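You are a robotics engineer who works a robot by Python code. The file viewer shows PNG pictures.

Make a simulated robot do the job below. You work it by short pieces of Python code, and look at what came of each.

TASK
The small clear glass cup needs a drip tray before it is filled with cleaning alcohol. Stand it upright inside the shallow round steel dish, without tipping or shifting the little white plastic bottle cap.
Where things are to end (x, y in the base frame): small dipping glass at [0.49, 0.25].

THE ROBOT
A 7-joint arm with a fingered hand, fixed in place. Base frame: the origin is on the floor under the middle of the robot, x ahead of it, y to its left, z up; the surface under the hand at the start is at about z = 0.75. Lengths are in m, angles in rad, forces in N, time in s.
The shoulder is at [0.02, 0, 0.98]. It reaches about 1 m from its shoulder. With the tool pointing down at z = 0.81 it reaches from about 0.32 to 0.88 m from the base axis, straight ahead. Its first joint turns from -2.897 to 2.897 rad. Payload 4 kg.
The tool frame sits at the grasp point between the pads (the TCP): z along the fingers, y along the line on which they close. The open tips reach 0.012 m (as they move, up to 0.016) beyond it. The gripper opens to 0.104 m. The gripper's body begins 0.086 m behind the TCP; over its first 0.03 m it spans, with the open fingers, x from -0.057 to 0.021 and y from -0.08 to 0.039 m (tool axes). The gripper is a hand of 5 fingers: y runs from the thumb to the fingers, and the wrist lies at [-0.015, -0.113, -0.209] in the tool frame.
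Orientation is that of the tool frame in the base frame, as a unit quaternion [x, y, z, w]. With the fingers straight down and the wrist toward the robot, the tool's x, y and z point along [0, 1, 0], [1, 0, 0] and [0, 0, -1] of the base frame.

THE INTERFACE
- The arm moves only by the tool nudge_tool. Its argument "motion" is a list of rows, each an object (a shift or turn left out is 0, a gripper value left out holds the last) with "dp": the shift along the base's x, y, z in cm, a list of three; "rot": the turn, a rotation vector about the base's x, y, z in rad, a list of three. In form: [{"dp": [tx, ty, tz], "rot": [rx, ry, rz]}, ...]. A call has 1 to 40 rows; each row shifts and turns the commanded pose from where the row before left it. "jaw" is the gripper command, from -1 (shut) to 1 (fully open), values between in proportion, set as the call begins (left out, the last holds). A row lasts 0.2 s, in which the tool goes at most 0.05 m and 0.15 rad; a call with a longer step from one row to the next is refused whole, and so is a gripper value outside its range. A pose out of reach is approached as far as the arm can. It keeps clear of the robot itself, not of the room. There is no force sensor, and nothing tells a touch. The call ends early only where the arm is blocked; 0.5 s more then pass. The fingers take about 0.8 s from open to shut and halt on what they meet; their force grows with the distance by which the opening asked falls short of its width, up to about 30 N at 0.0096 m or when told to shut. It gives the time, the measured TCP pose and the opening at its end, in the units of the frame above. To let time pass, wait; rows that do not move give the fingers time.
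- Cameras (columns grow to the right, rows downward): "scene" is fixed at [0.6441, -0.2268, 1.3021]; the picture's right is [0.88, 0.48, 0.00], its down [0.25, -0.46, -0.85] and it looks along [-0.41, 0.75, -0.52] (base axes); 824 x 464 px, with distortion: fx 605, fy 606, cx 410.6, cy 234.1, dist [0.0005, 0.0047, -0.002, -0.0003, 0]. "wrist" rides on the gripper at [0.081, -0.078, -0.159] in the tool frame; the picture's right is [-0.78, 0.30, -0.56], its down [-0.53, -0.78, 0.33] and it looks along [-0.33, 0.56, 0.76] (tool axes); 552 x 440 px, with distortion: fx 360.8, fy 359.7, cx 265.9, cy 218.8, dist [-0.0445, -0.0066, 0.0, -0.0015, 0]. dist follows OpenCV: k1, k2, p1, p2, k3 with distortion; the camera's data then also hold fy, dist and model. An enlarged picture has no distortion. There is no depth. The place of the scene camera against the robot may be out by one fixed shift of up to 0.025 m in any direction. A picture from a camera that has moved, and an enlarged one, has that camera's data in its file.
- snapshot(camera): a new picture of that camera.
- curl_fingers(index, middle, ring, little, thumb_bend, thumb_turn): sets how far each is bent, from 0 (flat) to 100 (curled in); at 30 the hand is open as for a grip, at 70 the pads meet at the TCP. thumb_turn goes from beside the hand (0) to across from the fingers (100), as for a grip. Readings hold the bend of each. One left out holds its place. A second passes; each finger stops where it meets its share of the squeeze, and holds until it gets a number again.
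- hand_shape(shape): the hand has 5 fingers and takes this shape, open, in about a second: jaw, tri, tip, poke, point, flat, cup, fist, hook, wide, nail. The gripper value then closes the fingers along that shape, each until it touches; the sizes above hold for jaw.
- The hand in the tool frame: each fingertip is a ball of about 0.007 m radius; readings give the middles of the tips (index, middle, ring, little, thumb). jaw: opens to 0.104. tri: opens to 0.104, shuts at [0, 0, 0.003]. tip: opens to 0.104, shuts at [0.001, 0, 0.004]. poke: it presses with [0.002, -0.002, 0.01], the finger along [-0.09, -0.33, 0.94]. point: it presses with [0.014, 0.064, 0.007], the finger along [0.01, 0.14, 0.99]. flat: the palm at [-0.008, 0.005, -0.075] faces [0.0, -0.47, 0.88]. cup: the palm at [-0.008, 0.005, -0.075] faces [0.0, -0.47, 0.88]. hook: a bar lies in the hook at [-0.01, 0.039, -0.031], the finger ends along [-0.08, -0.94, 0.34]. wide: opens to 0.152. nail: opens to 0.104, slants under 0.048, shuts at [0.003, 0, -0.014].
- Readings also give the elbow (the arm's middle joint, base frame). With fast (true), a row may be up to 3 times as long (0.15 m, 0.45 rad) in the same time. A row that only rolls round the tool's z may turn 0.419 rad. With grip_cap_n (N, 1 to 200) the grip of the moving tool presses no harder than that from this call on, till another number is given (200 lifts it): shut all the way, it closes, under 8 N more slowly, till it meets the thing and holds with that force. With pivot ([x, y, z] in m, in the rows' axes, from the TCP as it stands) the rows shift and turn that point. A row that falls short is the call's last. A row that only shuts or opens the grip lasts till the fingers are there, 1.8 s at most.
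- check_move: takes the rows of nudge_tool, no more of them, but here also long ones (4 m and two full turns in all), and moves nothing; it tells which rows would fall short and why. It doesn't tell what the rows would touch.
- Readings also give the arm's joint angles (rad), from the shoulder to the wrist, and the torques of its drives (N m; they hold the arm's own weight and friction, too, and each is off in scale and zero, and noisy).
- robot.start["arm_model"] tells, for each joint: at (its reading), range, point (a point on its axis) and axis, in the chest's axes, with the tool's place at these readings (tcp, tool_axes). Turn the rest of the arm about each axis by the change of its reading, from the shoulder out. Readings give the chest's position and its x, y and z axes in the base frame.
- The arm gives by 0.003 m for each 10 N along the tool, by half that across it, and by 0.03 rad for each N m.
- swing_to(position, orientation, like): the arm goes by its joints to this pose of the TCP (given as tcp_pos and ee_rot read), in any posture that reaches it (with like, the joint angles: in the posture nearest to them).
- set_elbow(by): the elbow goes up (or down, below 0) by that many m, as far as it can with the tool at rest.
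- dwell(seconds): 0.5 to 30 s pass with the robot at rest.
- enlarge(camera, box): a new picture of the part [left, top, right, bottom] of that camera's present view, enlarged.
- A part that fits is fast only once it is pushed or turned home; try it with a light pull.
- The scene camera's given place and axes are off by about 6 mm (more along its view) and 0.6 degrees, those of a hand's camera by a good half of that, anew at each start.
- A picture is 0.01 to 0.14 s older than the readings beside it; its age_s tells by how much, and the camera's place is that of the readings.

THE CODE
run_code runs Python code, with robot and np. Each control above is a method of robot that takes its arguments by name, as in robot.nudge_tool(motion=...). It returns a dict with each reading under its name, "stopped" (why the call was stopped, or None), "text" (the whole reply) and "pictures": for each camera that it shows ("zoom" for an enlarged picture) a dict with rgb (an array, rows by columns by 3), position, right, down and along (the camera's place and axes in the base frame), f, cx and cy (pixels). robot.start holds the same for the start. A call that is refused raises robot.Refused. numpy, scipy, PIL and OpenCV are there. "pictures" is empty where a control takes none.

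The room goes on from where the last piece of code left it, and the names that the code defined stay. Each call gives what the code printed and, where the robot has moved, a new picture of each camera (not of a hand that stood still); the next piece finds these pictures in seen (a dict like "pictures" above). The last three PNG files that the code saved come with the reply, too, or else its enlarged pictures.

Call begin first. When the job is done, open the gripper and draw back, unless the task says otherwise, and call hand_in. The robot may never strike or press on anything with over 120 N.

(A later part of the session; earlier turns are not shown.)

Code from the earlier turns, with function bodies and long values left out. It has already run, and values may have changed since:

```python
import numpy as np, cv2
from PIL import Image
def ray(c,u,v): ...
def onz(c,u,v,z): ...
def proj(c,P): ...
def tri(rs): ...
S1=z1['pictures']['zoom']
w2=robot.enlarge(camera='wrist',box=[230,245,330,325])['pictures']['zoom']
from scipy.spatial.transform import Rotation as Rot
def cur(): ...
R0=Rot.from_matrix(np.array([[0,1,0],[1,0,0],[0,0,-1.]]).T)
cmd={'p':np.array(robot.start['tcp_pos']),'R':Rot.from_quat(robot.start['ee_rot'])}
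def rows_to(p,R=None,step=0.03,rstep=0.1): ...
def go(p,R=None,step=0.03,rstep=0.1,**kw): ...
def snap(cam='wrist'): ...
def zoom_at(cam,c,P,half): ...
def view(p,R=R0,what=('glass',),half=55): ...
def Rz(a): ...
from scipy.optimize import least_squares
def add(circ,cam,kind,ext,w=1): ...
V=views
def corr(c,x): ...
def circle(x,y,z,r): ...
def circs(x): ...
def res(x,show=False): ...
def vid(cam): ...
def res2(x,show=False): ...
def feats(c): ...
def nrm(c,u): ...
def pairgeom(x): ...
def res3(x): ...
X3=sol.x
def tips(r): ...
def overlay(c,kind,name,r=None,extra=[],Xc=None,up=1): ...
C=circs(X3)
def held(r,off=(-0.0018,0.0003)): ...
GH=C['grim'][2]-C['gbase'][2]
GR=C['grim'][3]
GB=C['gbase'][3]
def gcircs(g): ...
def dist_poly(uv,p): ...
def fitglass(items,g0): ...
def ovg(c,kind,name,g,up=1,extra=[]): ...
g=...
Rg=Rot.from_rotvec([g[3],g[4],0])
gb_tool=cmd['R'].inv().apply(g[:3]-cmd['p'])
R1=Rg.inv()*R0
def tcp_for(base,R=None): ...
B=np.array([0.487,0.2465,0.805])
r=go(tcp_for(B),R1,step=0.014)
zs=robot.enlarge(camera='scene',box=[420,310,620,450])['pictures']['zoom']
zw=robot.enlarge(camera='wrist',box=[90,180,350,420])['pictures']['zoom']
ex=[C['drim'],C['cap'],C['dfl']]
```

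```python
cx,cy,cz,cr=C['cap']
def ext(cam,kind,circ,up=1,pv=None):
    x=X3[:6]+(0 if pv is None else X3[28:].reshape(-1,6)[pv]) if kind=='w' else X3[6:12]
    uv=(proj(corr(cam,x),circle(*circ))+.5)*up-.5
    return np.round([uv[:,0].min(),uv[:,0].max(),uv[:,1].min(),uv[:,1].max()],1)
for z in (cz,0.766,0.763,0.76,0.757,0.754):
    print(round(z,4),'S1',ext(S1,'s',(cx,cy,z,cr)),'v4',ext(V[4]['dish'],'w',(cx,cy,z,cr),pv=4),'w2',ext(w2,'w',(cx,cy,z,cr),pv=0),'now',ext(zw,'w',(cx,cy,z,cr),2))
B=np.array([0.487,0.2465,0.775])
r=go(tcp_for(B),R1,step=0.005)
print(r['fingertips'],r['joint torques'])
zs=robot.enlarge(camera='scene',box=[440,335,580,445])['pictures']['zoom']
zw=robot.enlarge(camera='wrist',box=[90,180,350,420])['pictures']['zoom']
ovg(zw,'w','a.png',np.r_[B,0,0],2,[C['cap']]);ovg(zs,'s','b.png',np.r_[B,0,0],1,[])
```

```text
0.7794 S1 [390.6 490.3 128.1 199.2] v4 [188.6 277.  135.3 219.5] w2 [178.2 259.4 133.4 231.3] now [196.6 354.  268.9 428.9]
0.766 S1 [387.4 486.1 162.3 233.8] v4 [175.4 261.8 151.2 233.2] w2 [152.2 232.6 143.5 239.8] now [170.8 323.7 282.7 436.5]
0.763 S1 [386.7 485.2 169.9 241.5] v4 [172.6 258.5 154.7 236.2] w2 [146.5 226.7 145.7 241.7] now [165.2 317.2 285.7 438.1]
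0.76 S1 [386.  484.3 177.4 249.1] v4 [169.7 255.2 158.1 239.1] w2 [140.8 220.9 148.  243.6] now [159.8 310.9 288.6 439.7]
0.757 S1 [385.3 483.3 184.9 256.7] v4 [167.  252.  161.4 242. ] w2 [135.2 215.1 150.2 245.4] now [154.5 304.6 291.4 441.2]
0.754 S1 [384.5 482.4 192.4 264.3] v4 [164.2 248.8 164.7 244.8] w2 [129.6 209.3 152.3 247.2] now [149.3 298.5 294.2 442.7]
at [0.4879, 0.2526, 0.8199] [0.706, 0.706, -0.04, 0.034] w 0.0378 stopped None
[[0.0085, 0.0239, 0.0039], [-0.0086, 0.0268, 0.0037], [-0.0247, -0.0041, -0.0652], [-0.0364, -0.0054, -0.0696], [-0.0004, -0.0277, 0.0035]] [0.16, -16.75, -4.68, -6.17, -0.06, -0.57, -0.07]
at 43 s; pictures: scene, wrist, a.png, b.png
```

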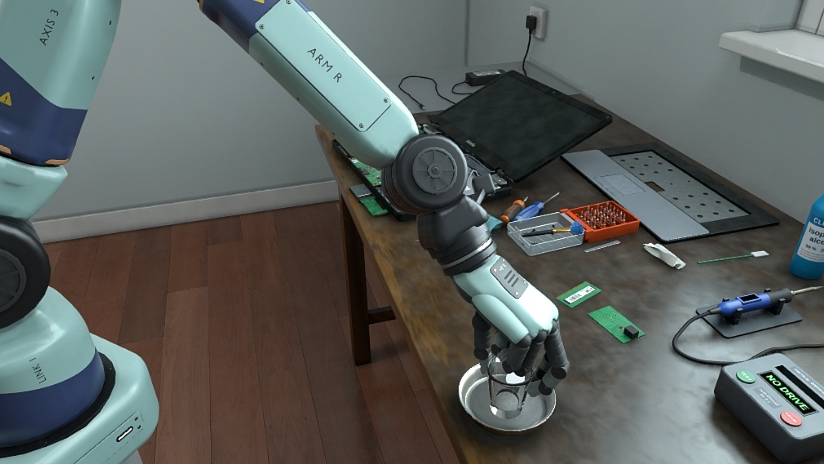

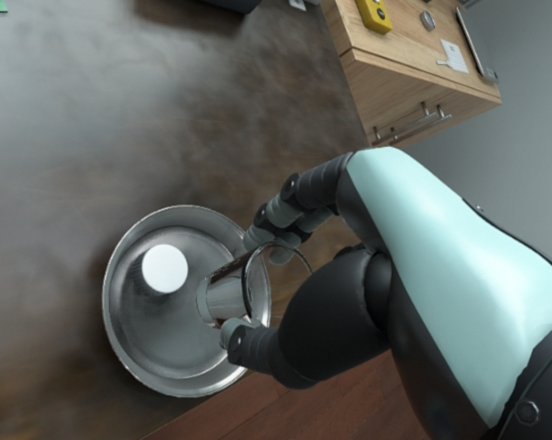

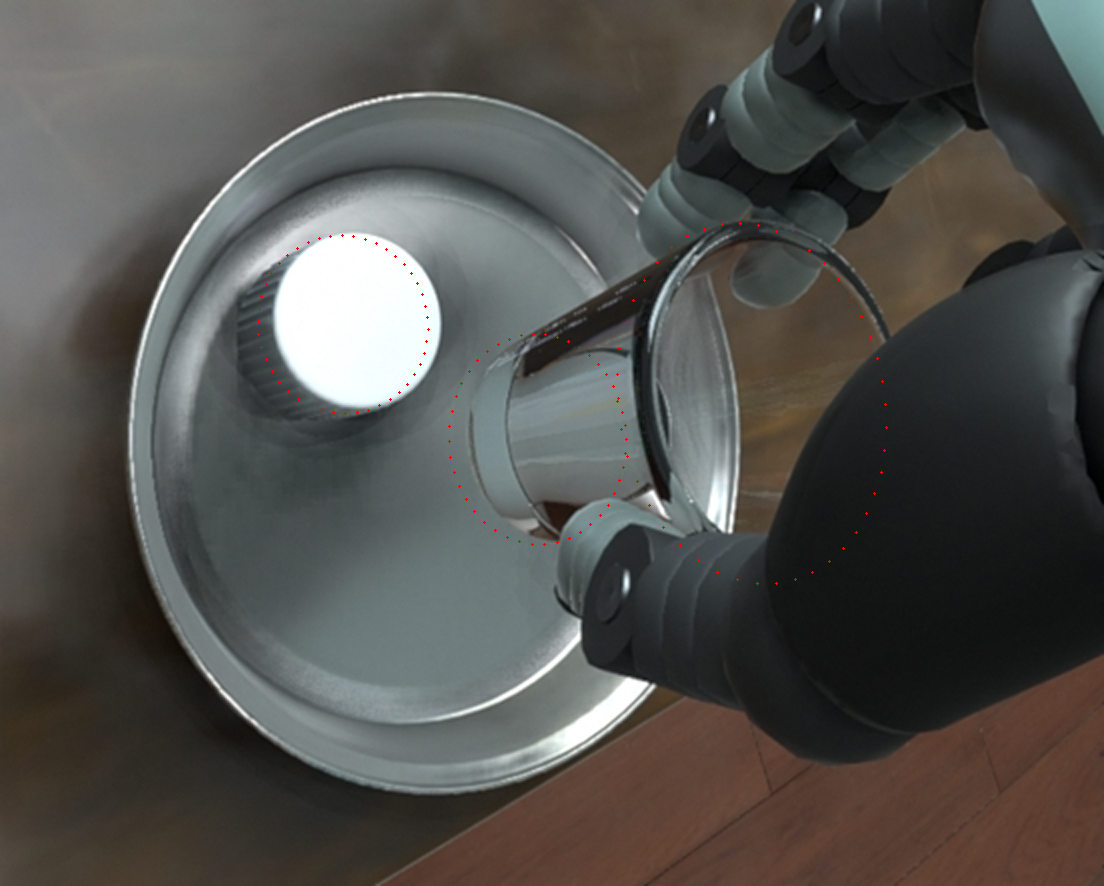

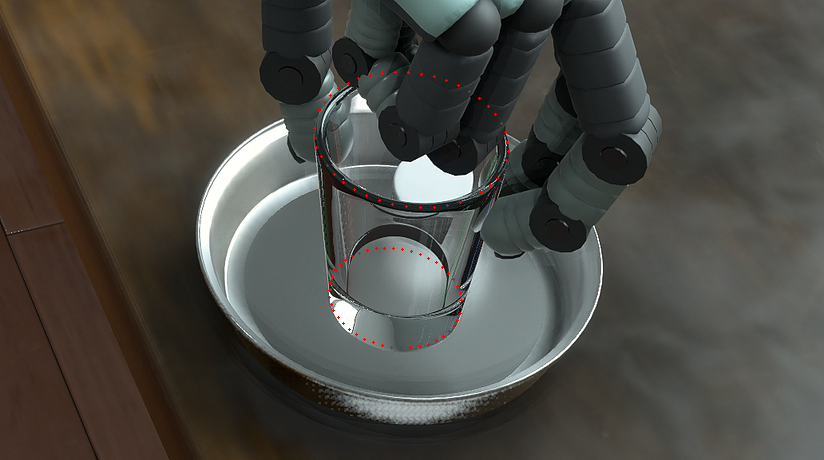

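```python
def gray(c): return cv2.cvtColor(np.asarray(c['rgb']).astype(np.uint8),cv2.COLOR_RGB2GRAY).astype(np.float32)
def track(a,b,box,m=30):
    x0,y0,x1,y1=box;t=a[y0:y1,x0:x1];s=b[max(0,y0-m):y1+m,max(0,x0-m):x1+m]
    R=cv2.matchTemplate(s,t,cv2.TM_CCOEFF_NORMED);_,mx,_,(u,v)=cv2.minMaxLoc(R)
    def sub(l,c,r): return 0.5*(l-r)/(l-2*c+r)
    du=sub(*R[v,u-1:u+2]) if 0<u<R.shape[1]-1 else 0;dv=sub(*R[v-1:v+2,u]) if 0<v<R.shape[0]-1 else 0
    return np.round([u+du-min(m,x0),v+dv-min(m,y0),mx],2)
ref_s=gray(zs);ref_w=gray(zw);log=[]
def stepto(z):
    global r,zs,zw,B
    B=np.array([0.487,0.2465,z])
    r=go(tcp_for(B),R1,step=0.002)
    zs=robot.enlarge(camera='scene',box=[440,335,580,445])['pictures']['zoom']
    zw=robot.enlarge(camera='wrist',box=[90,180,350,420])['pictures']['zoom']
    s=gray(zs);w=gray(zw);log.append((z,zs,zw,r))
    print(z,'hand',track(ref_s,s,(575,110,655,190),60),'rim',track(ref_s,s,(315,160,385,210),60),'base',track(ref_s,s,(328,290,440,335),60),'wrist rim',track(ref_w,w,(312,125,350,220),15),'wbase',track(ref_w,w,(235,175,280,265),15),r['joint torques'])
for z in (0.770,0.767,0.765,0.7635): stepto(z)
Image.fromarray(np.asarray(zs['rgb']).astype(np.uint8)).save('a.png');ovg(zw,'w','b.png',np.r_[B,0,0],2,[])
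```

```text
at [0.489, 0.2511, 0.8151] [0.706, 0.706, -0.04, 0.034] w 0.0378 stopped None
0.77 hand [-1.27 15.32  0.98] rim [-0.12 14.37  0.78] base [-0.11 13.3   0.95] wrist rim [ 0.   -0.01  0.98] wbase [ 0.01 -0.06  0.99] [-0.21, -16.56, -4.88, -5.85, -0.11, -0.53, 0.0]
at [0.4884, 0.25, 0.8107] [0.706, 0.706, -0.04, 0.034] w 0.0367 stopped None
0.767 hand [-4.14 25.08  0.98] rim [ 0.36 30.69  0.76] base [ 1.12 23.    0.89] wrist rim [ 3.08 -0.4   0.92] wbase [-1.41 -1.19  0.92] [0.08, -17.11, -4.82, -5.65, -0.03, -0.58, -0.04]
at [0.4886, 0.2516, 0.8106] [0.706, 0.706, -0.04, 0.034] w 0.0367 stopped None
0.765 hand [-4.85 27.29  0.96] rim [ 0.   29.15  0.81] base [-0.21 25.33  0.92] wrist rim [1.08 0.18 0.9 ] wbase [ 0.14 -0.24  0.97] [-0.21, -15.94, -5.18, -5.36, -0.07, -0.49, -0.02]
at [0.4889, 0.2517, 0.8094] [0.706, 0.706, -0.04, 0.034] w 0.0366 stopped None
0.7635 hand [-4.47 29.    0.95] rim [2.000e-02 2.902e+01 8.100e-01] base [ 0.06 25.83  0.94] wrist rim [1.92 0.13 0.92] wbase [ 1.19 -0.17  0.97] [0.38, -14.95, -4.33, -5.19, -0.01, -0.31, -0.08]
at 45 s; pictures: scene, wrist, a.png, b.png
```

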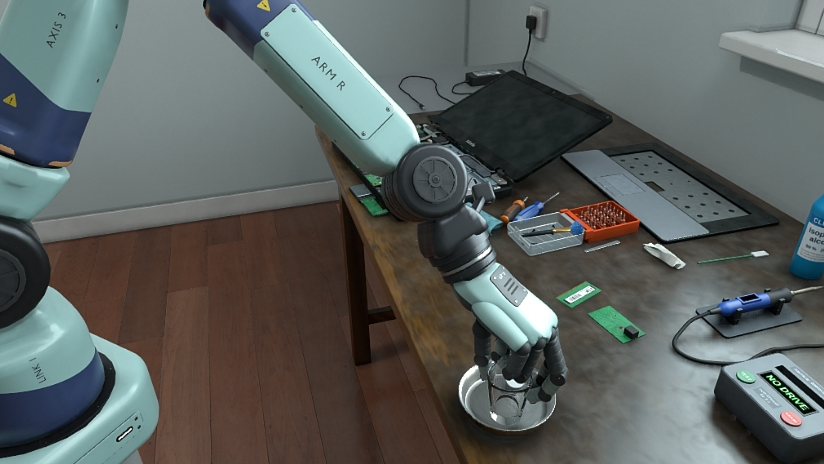

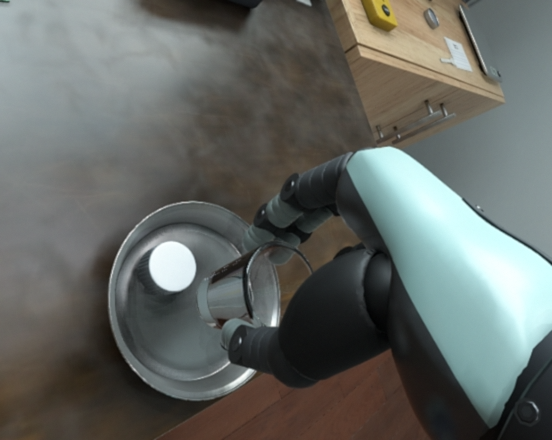

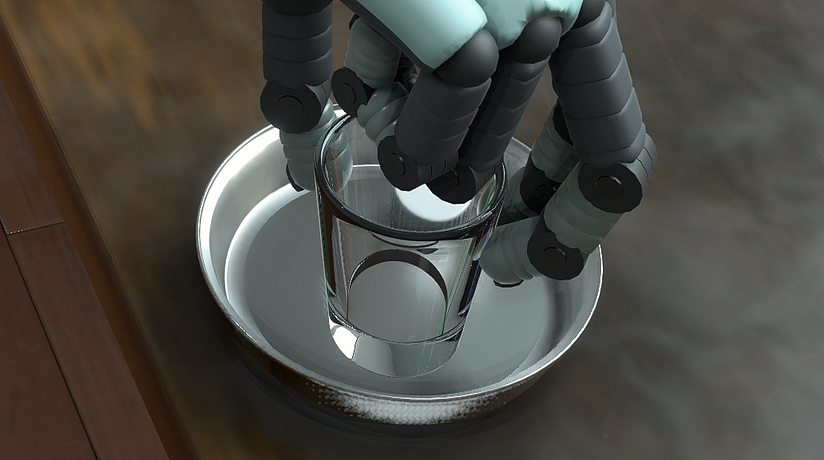

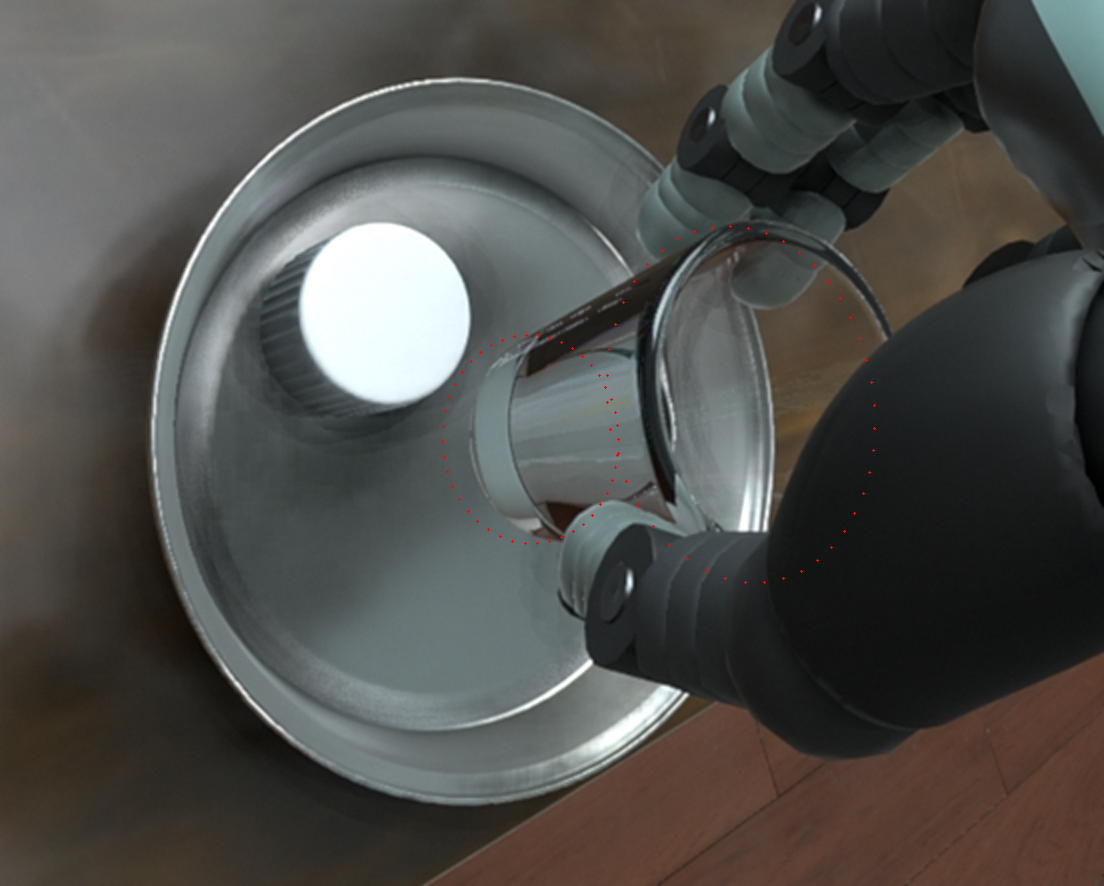

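```python
B=np.array([0.487,0.2465,0.7648])
r=go(tcp_for(B),R1,step=0.002)
for j in (-0.2,-0.1,0.0,0.12,0.3):
    r=robot.nudge_tool(motion=[{'dp':[0,0,0]}]*2,jaw=j);print(j,r['grip_width'],r['tcp_pos'])
print(r['fingertips'])
zs=robot.enlarge(camera='scene',box=[440,335,580,445])['pictures']['zoom']
zw=robot.enlarge(camera='wrist',box=[90,180,350,420])['pictures']['zoom']
s=gray(zs);print('rim',track(ref_s,s,(315,160,385,210),60),'base',track(ref_s,s,(328,290,440,335),60))
Image.fromarray(np.asarray(zs['rgb']).astype(np.uint8)).save('a.png');ovg(zw,'w','b.png',np.r_[B,0,0],2,[C['cap']])
```

```text
at [0.4888, 0.2517, 0.8094] [0.706, 0.706, -0.039, 0.036] w 0.0366 stopped None
-0.2 0.0414 [0.4884, 0.2504, 0.8104]
-0.1 0.0464 [0.4885, 0.2505, 0.8105]
0.0 0.0506 [0.4885, 0.2505, 0.8105]
0.12 0.0567 [0.4885, 0.2504, 0.8105]
0.3 0.0662 [0.4885, 0.2504, 0.8105]
[[0.0089, 0.0401, 0.0042], [-0.0085, 0.0391, 0.0038], [-0.0253, -0.0069, -0.0554], [-0.0379, -0.0077, -0.0625], [-0.0002, -0.0408, 0.0029]]
rim [-2.95 28.82  0.81] base [-3.01 25.28  0.93]
at 50 s; pictures: scene, wrist, a.png, b.png
```

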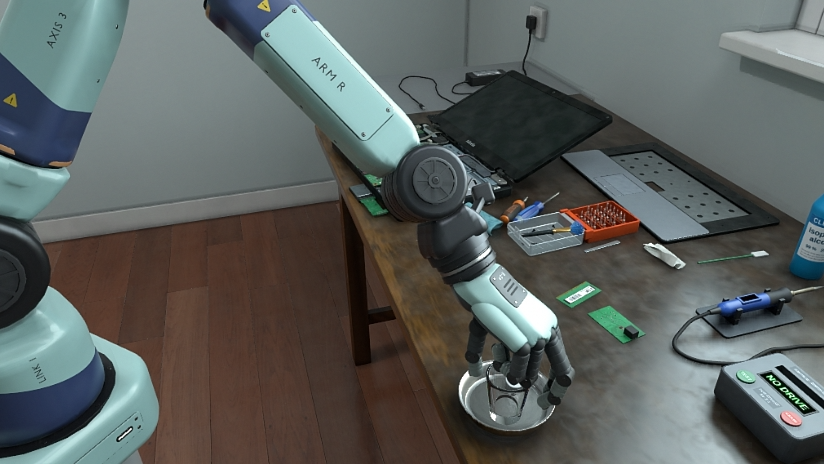

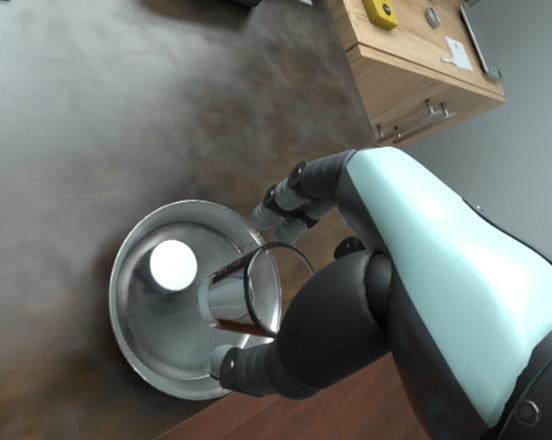

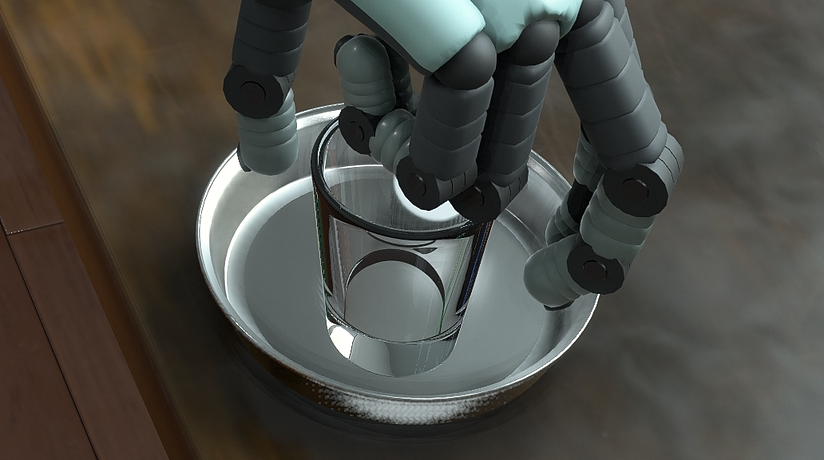

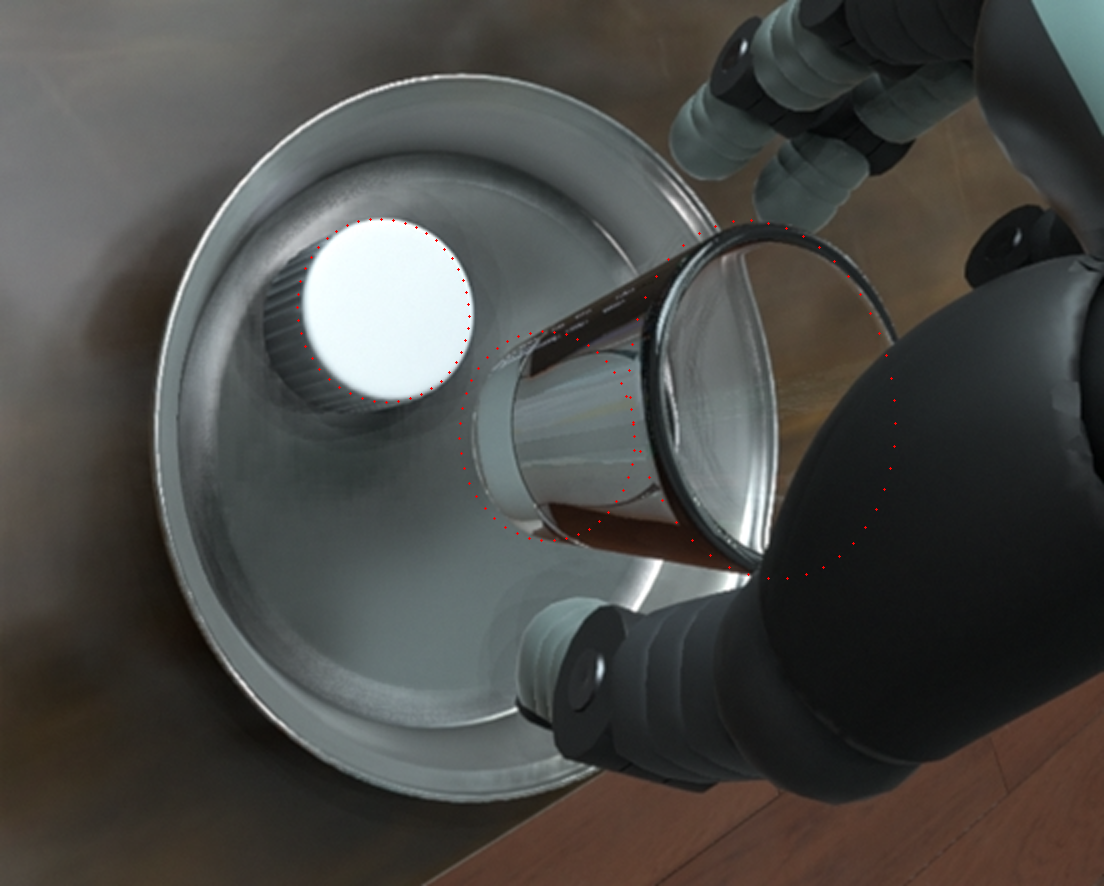

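```python
r=robot.nudge_tool(motion=[{'dp':[0,0,0]}]*2,jaw=0.45)
p=cmd['p'].copy()
r=go(p+[0,0,0.04],R1,step=0.006)
r=go(p+[0,0,0.11],R1,step=0.02)
r=go([0.46,0.20,0.93],R0,step=0.02,jaw=1)
c=snap();zwf=zoom_at('wrist',c,[0.484,0.258,0.785],95)
r=go([0.36,0.36,1.02],R0,step=0.03)
r=robot.dwell(seconds=2)
zsf=robot.enlarge(camera='scene',box=[440,340,580,450])['pictures']['zoom']
a,b=gray(S1),gray(zsf)
print('dish left',track(a,b,(190,150,260,300),15),'dish right',track(a,b,(550,170,610,320),15))
ovg(zwf,'w','a.png',np.r_[0.4863,0.2458,0.7655,0,0],2,[C['cap'],C['drim']]);ovg(zsf,'s','b.png',np.r_[0.4863,0.2458,0.7655,0,0],1,[C['cap']])
```

```text
at [0.4882, 0.252, 0.8476] [0.707, 0.705, -0.039, 0.035] w 0.075 stopped None
at [0.4884, 0.2515, 0.9187] [0.706, 0.706, -0.039, 0.035] w 0.075 stopped None
at [0.4593, 0.1987, 0.9295] [0.707, 0.707, -0.001, 0.0] w 0.1017 stopped None
at [0.3615, 0.3605, 1.0209] [0.708, 0.707, -0.001, 0.002] w 0.1017 stopped None
dish left [-0.02  0.03  1.  ] dish right [0.   0.01 0.99]
at 60 s; pictures: scene, wrist, a.png, b.png
```

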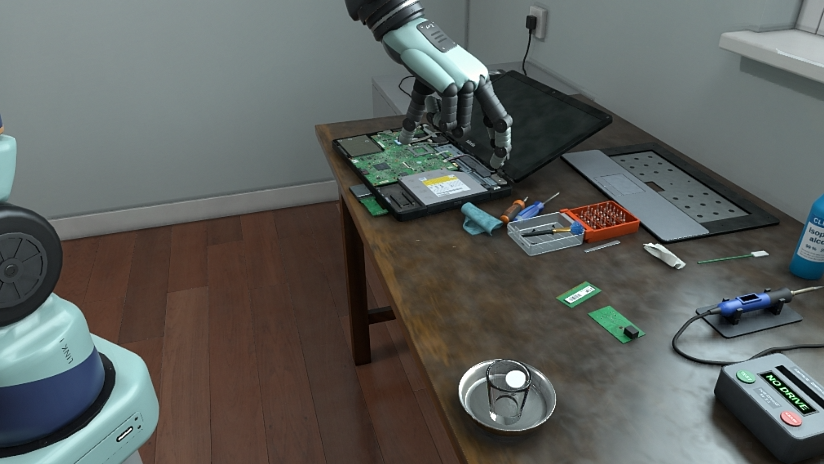

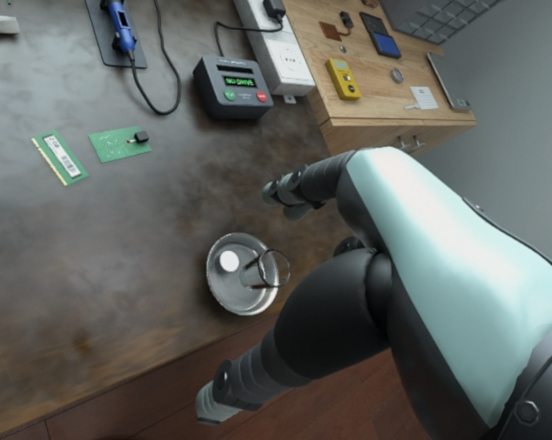

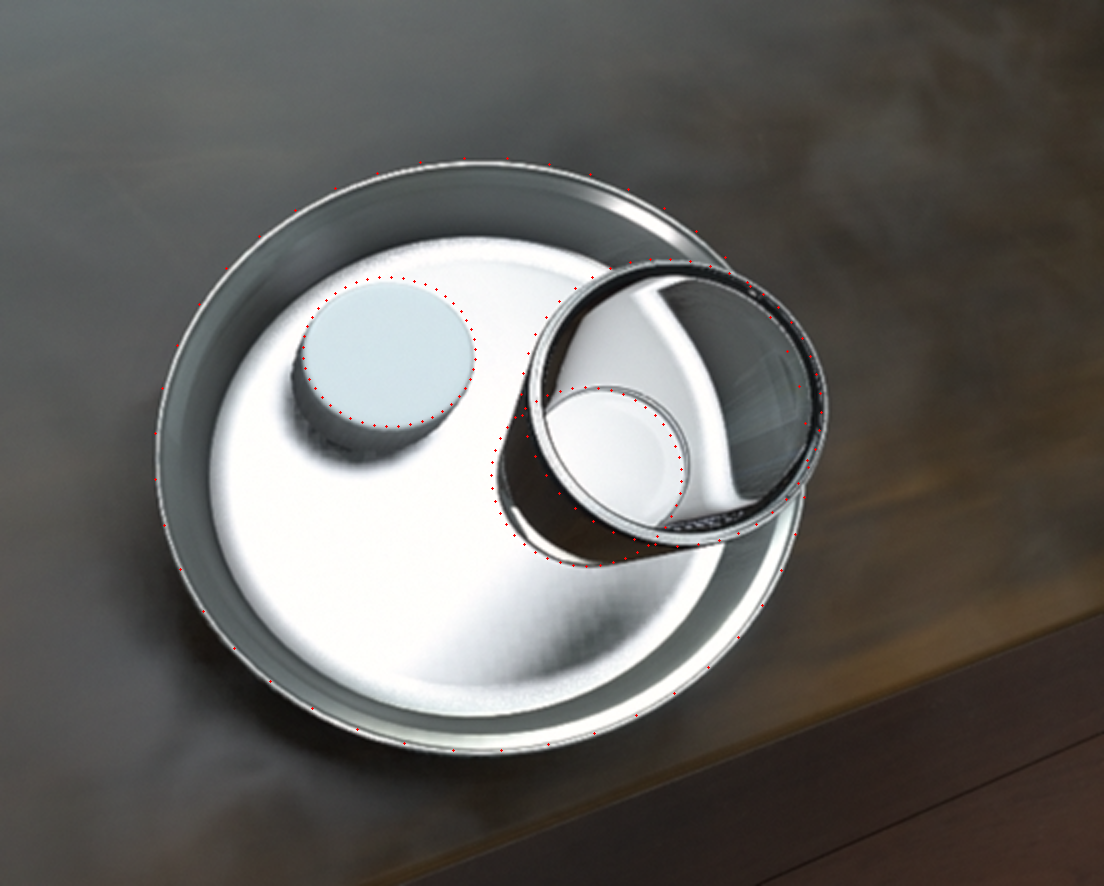

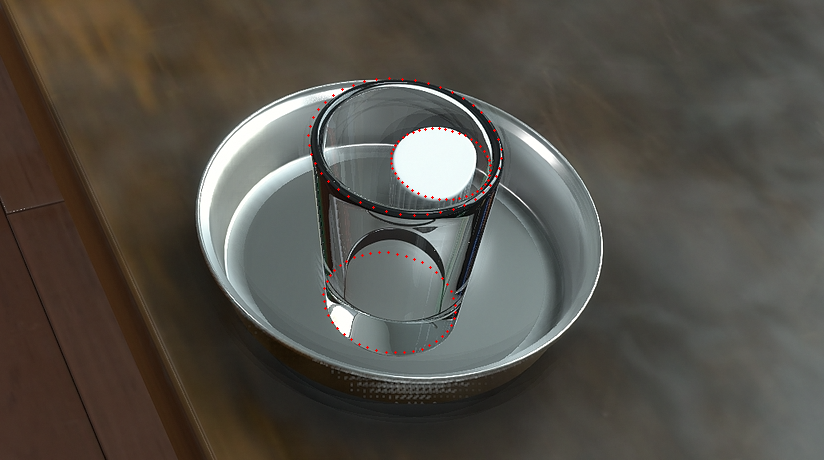

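Request:
hand_in()

```text
Handed in.
```

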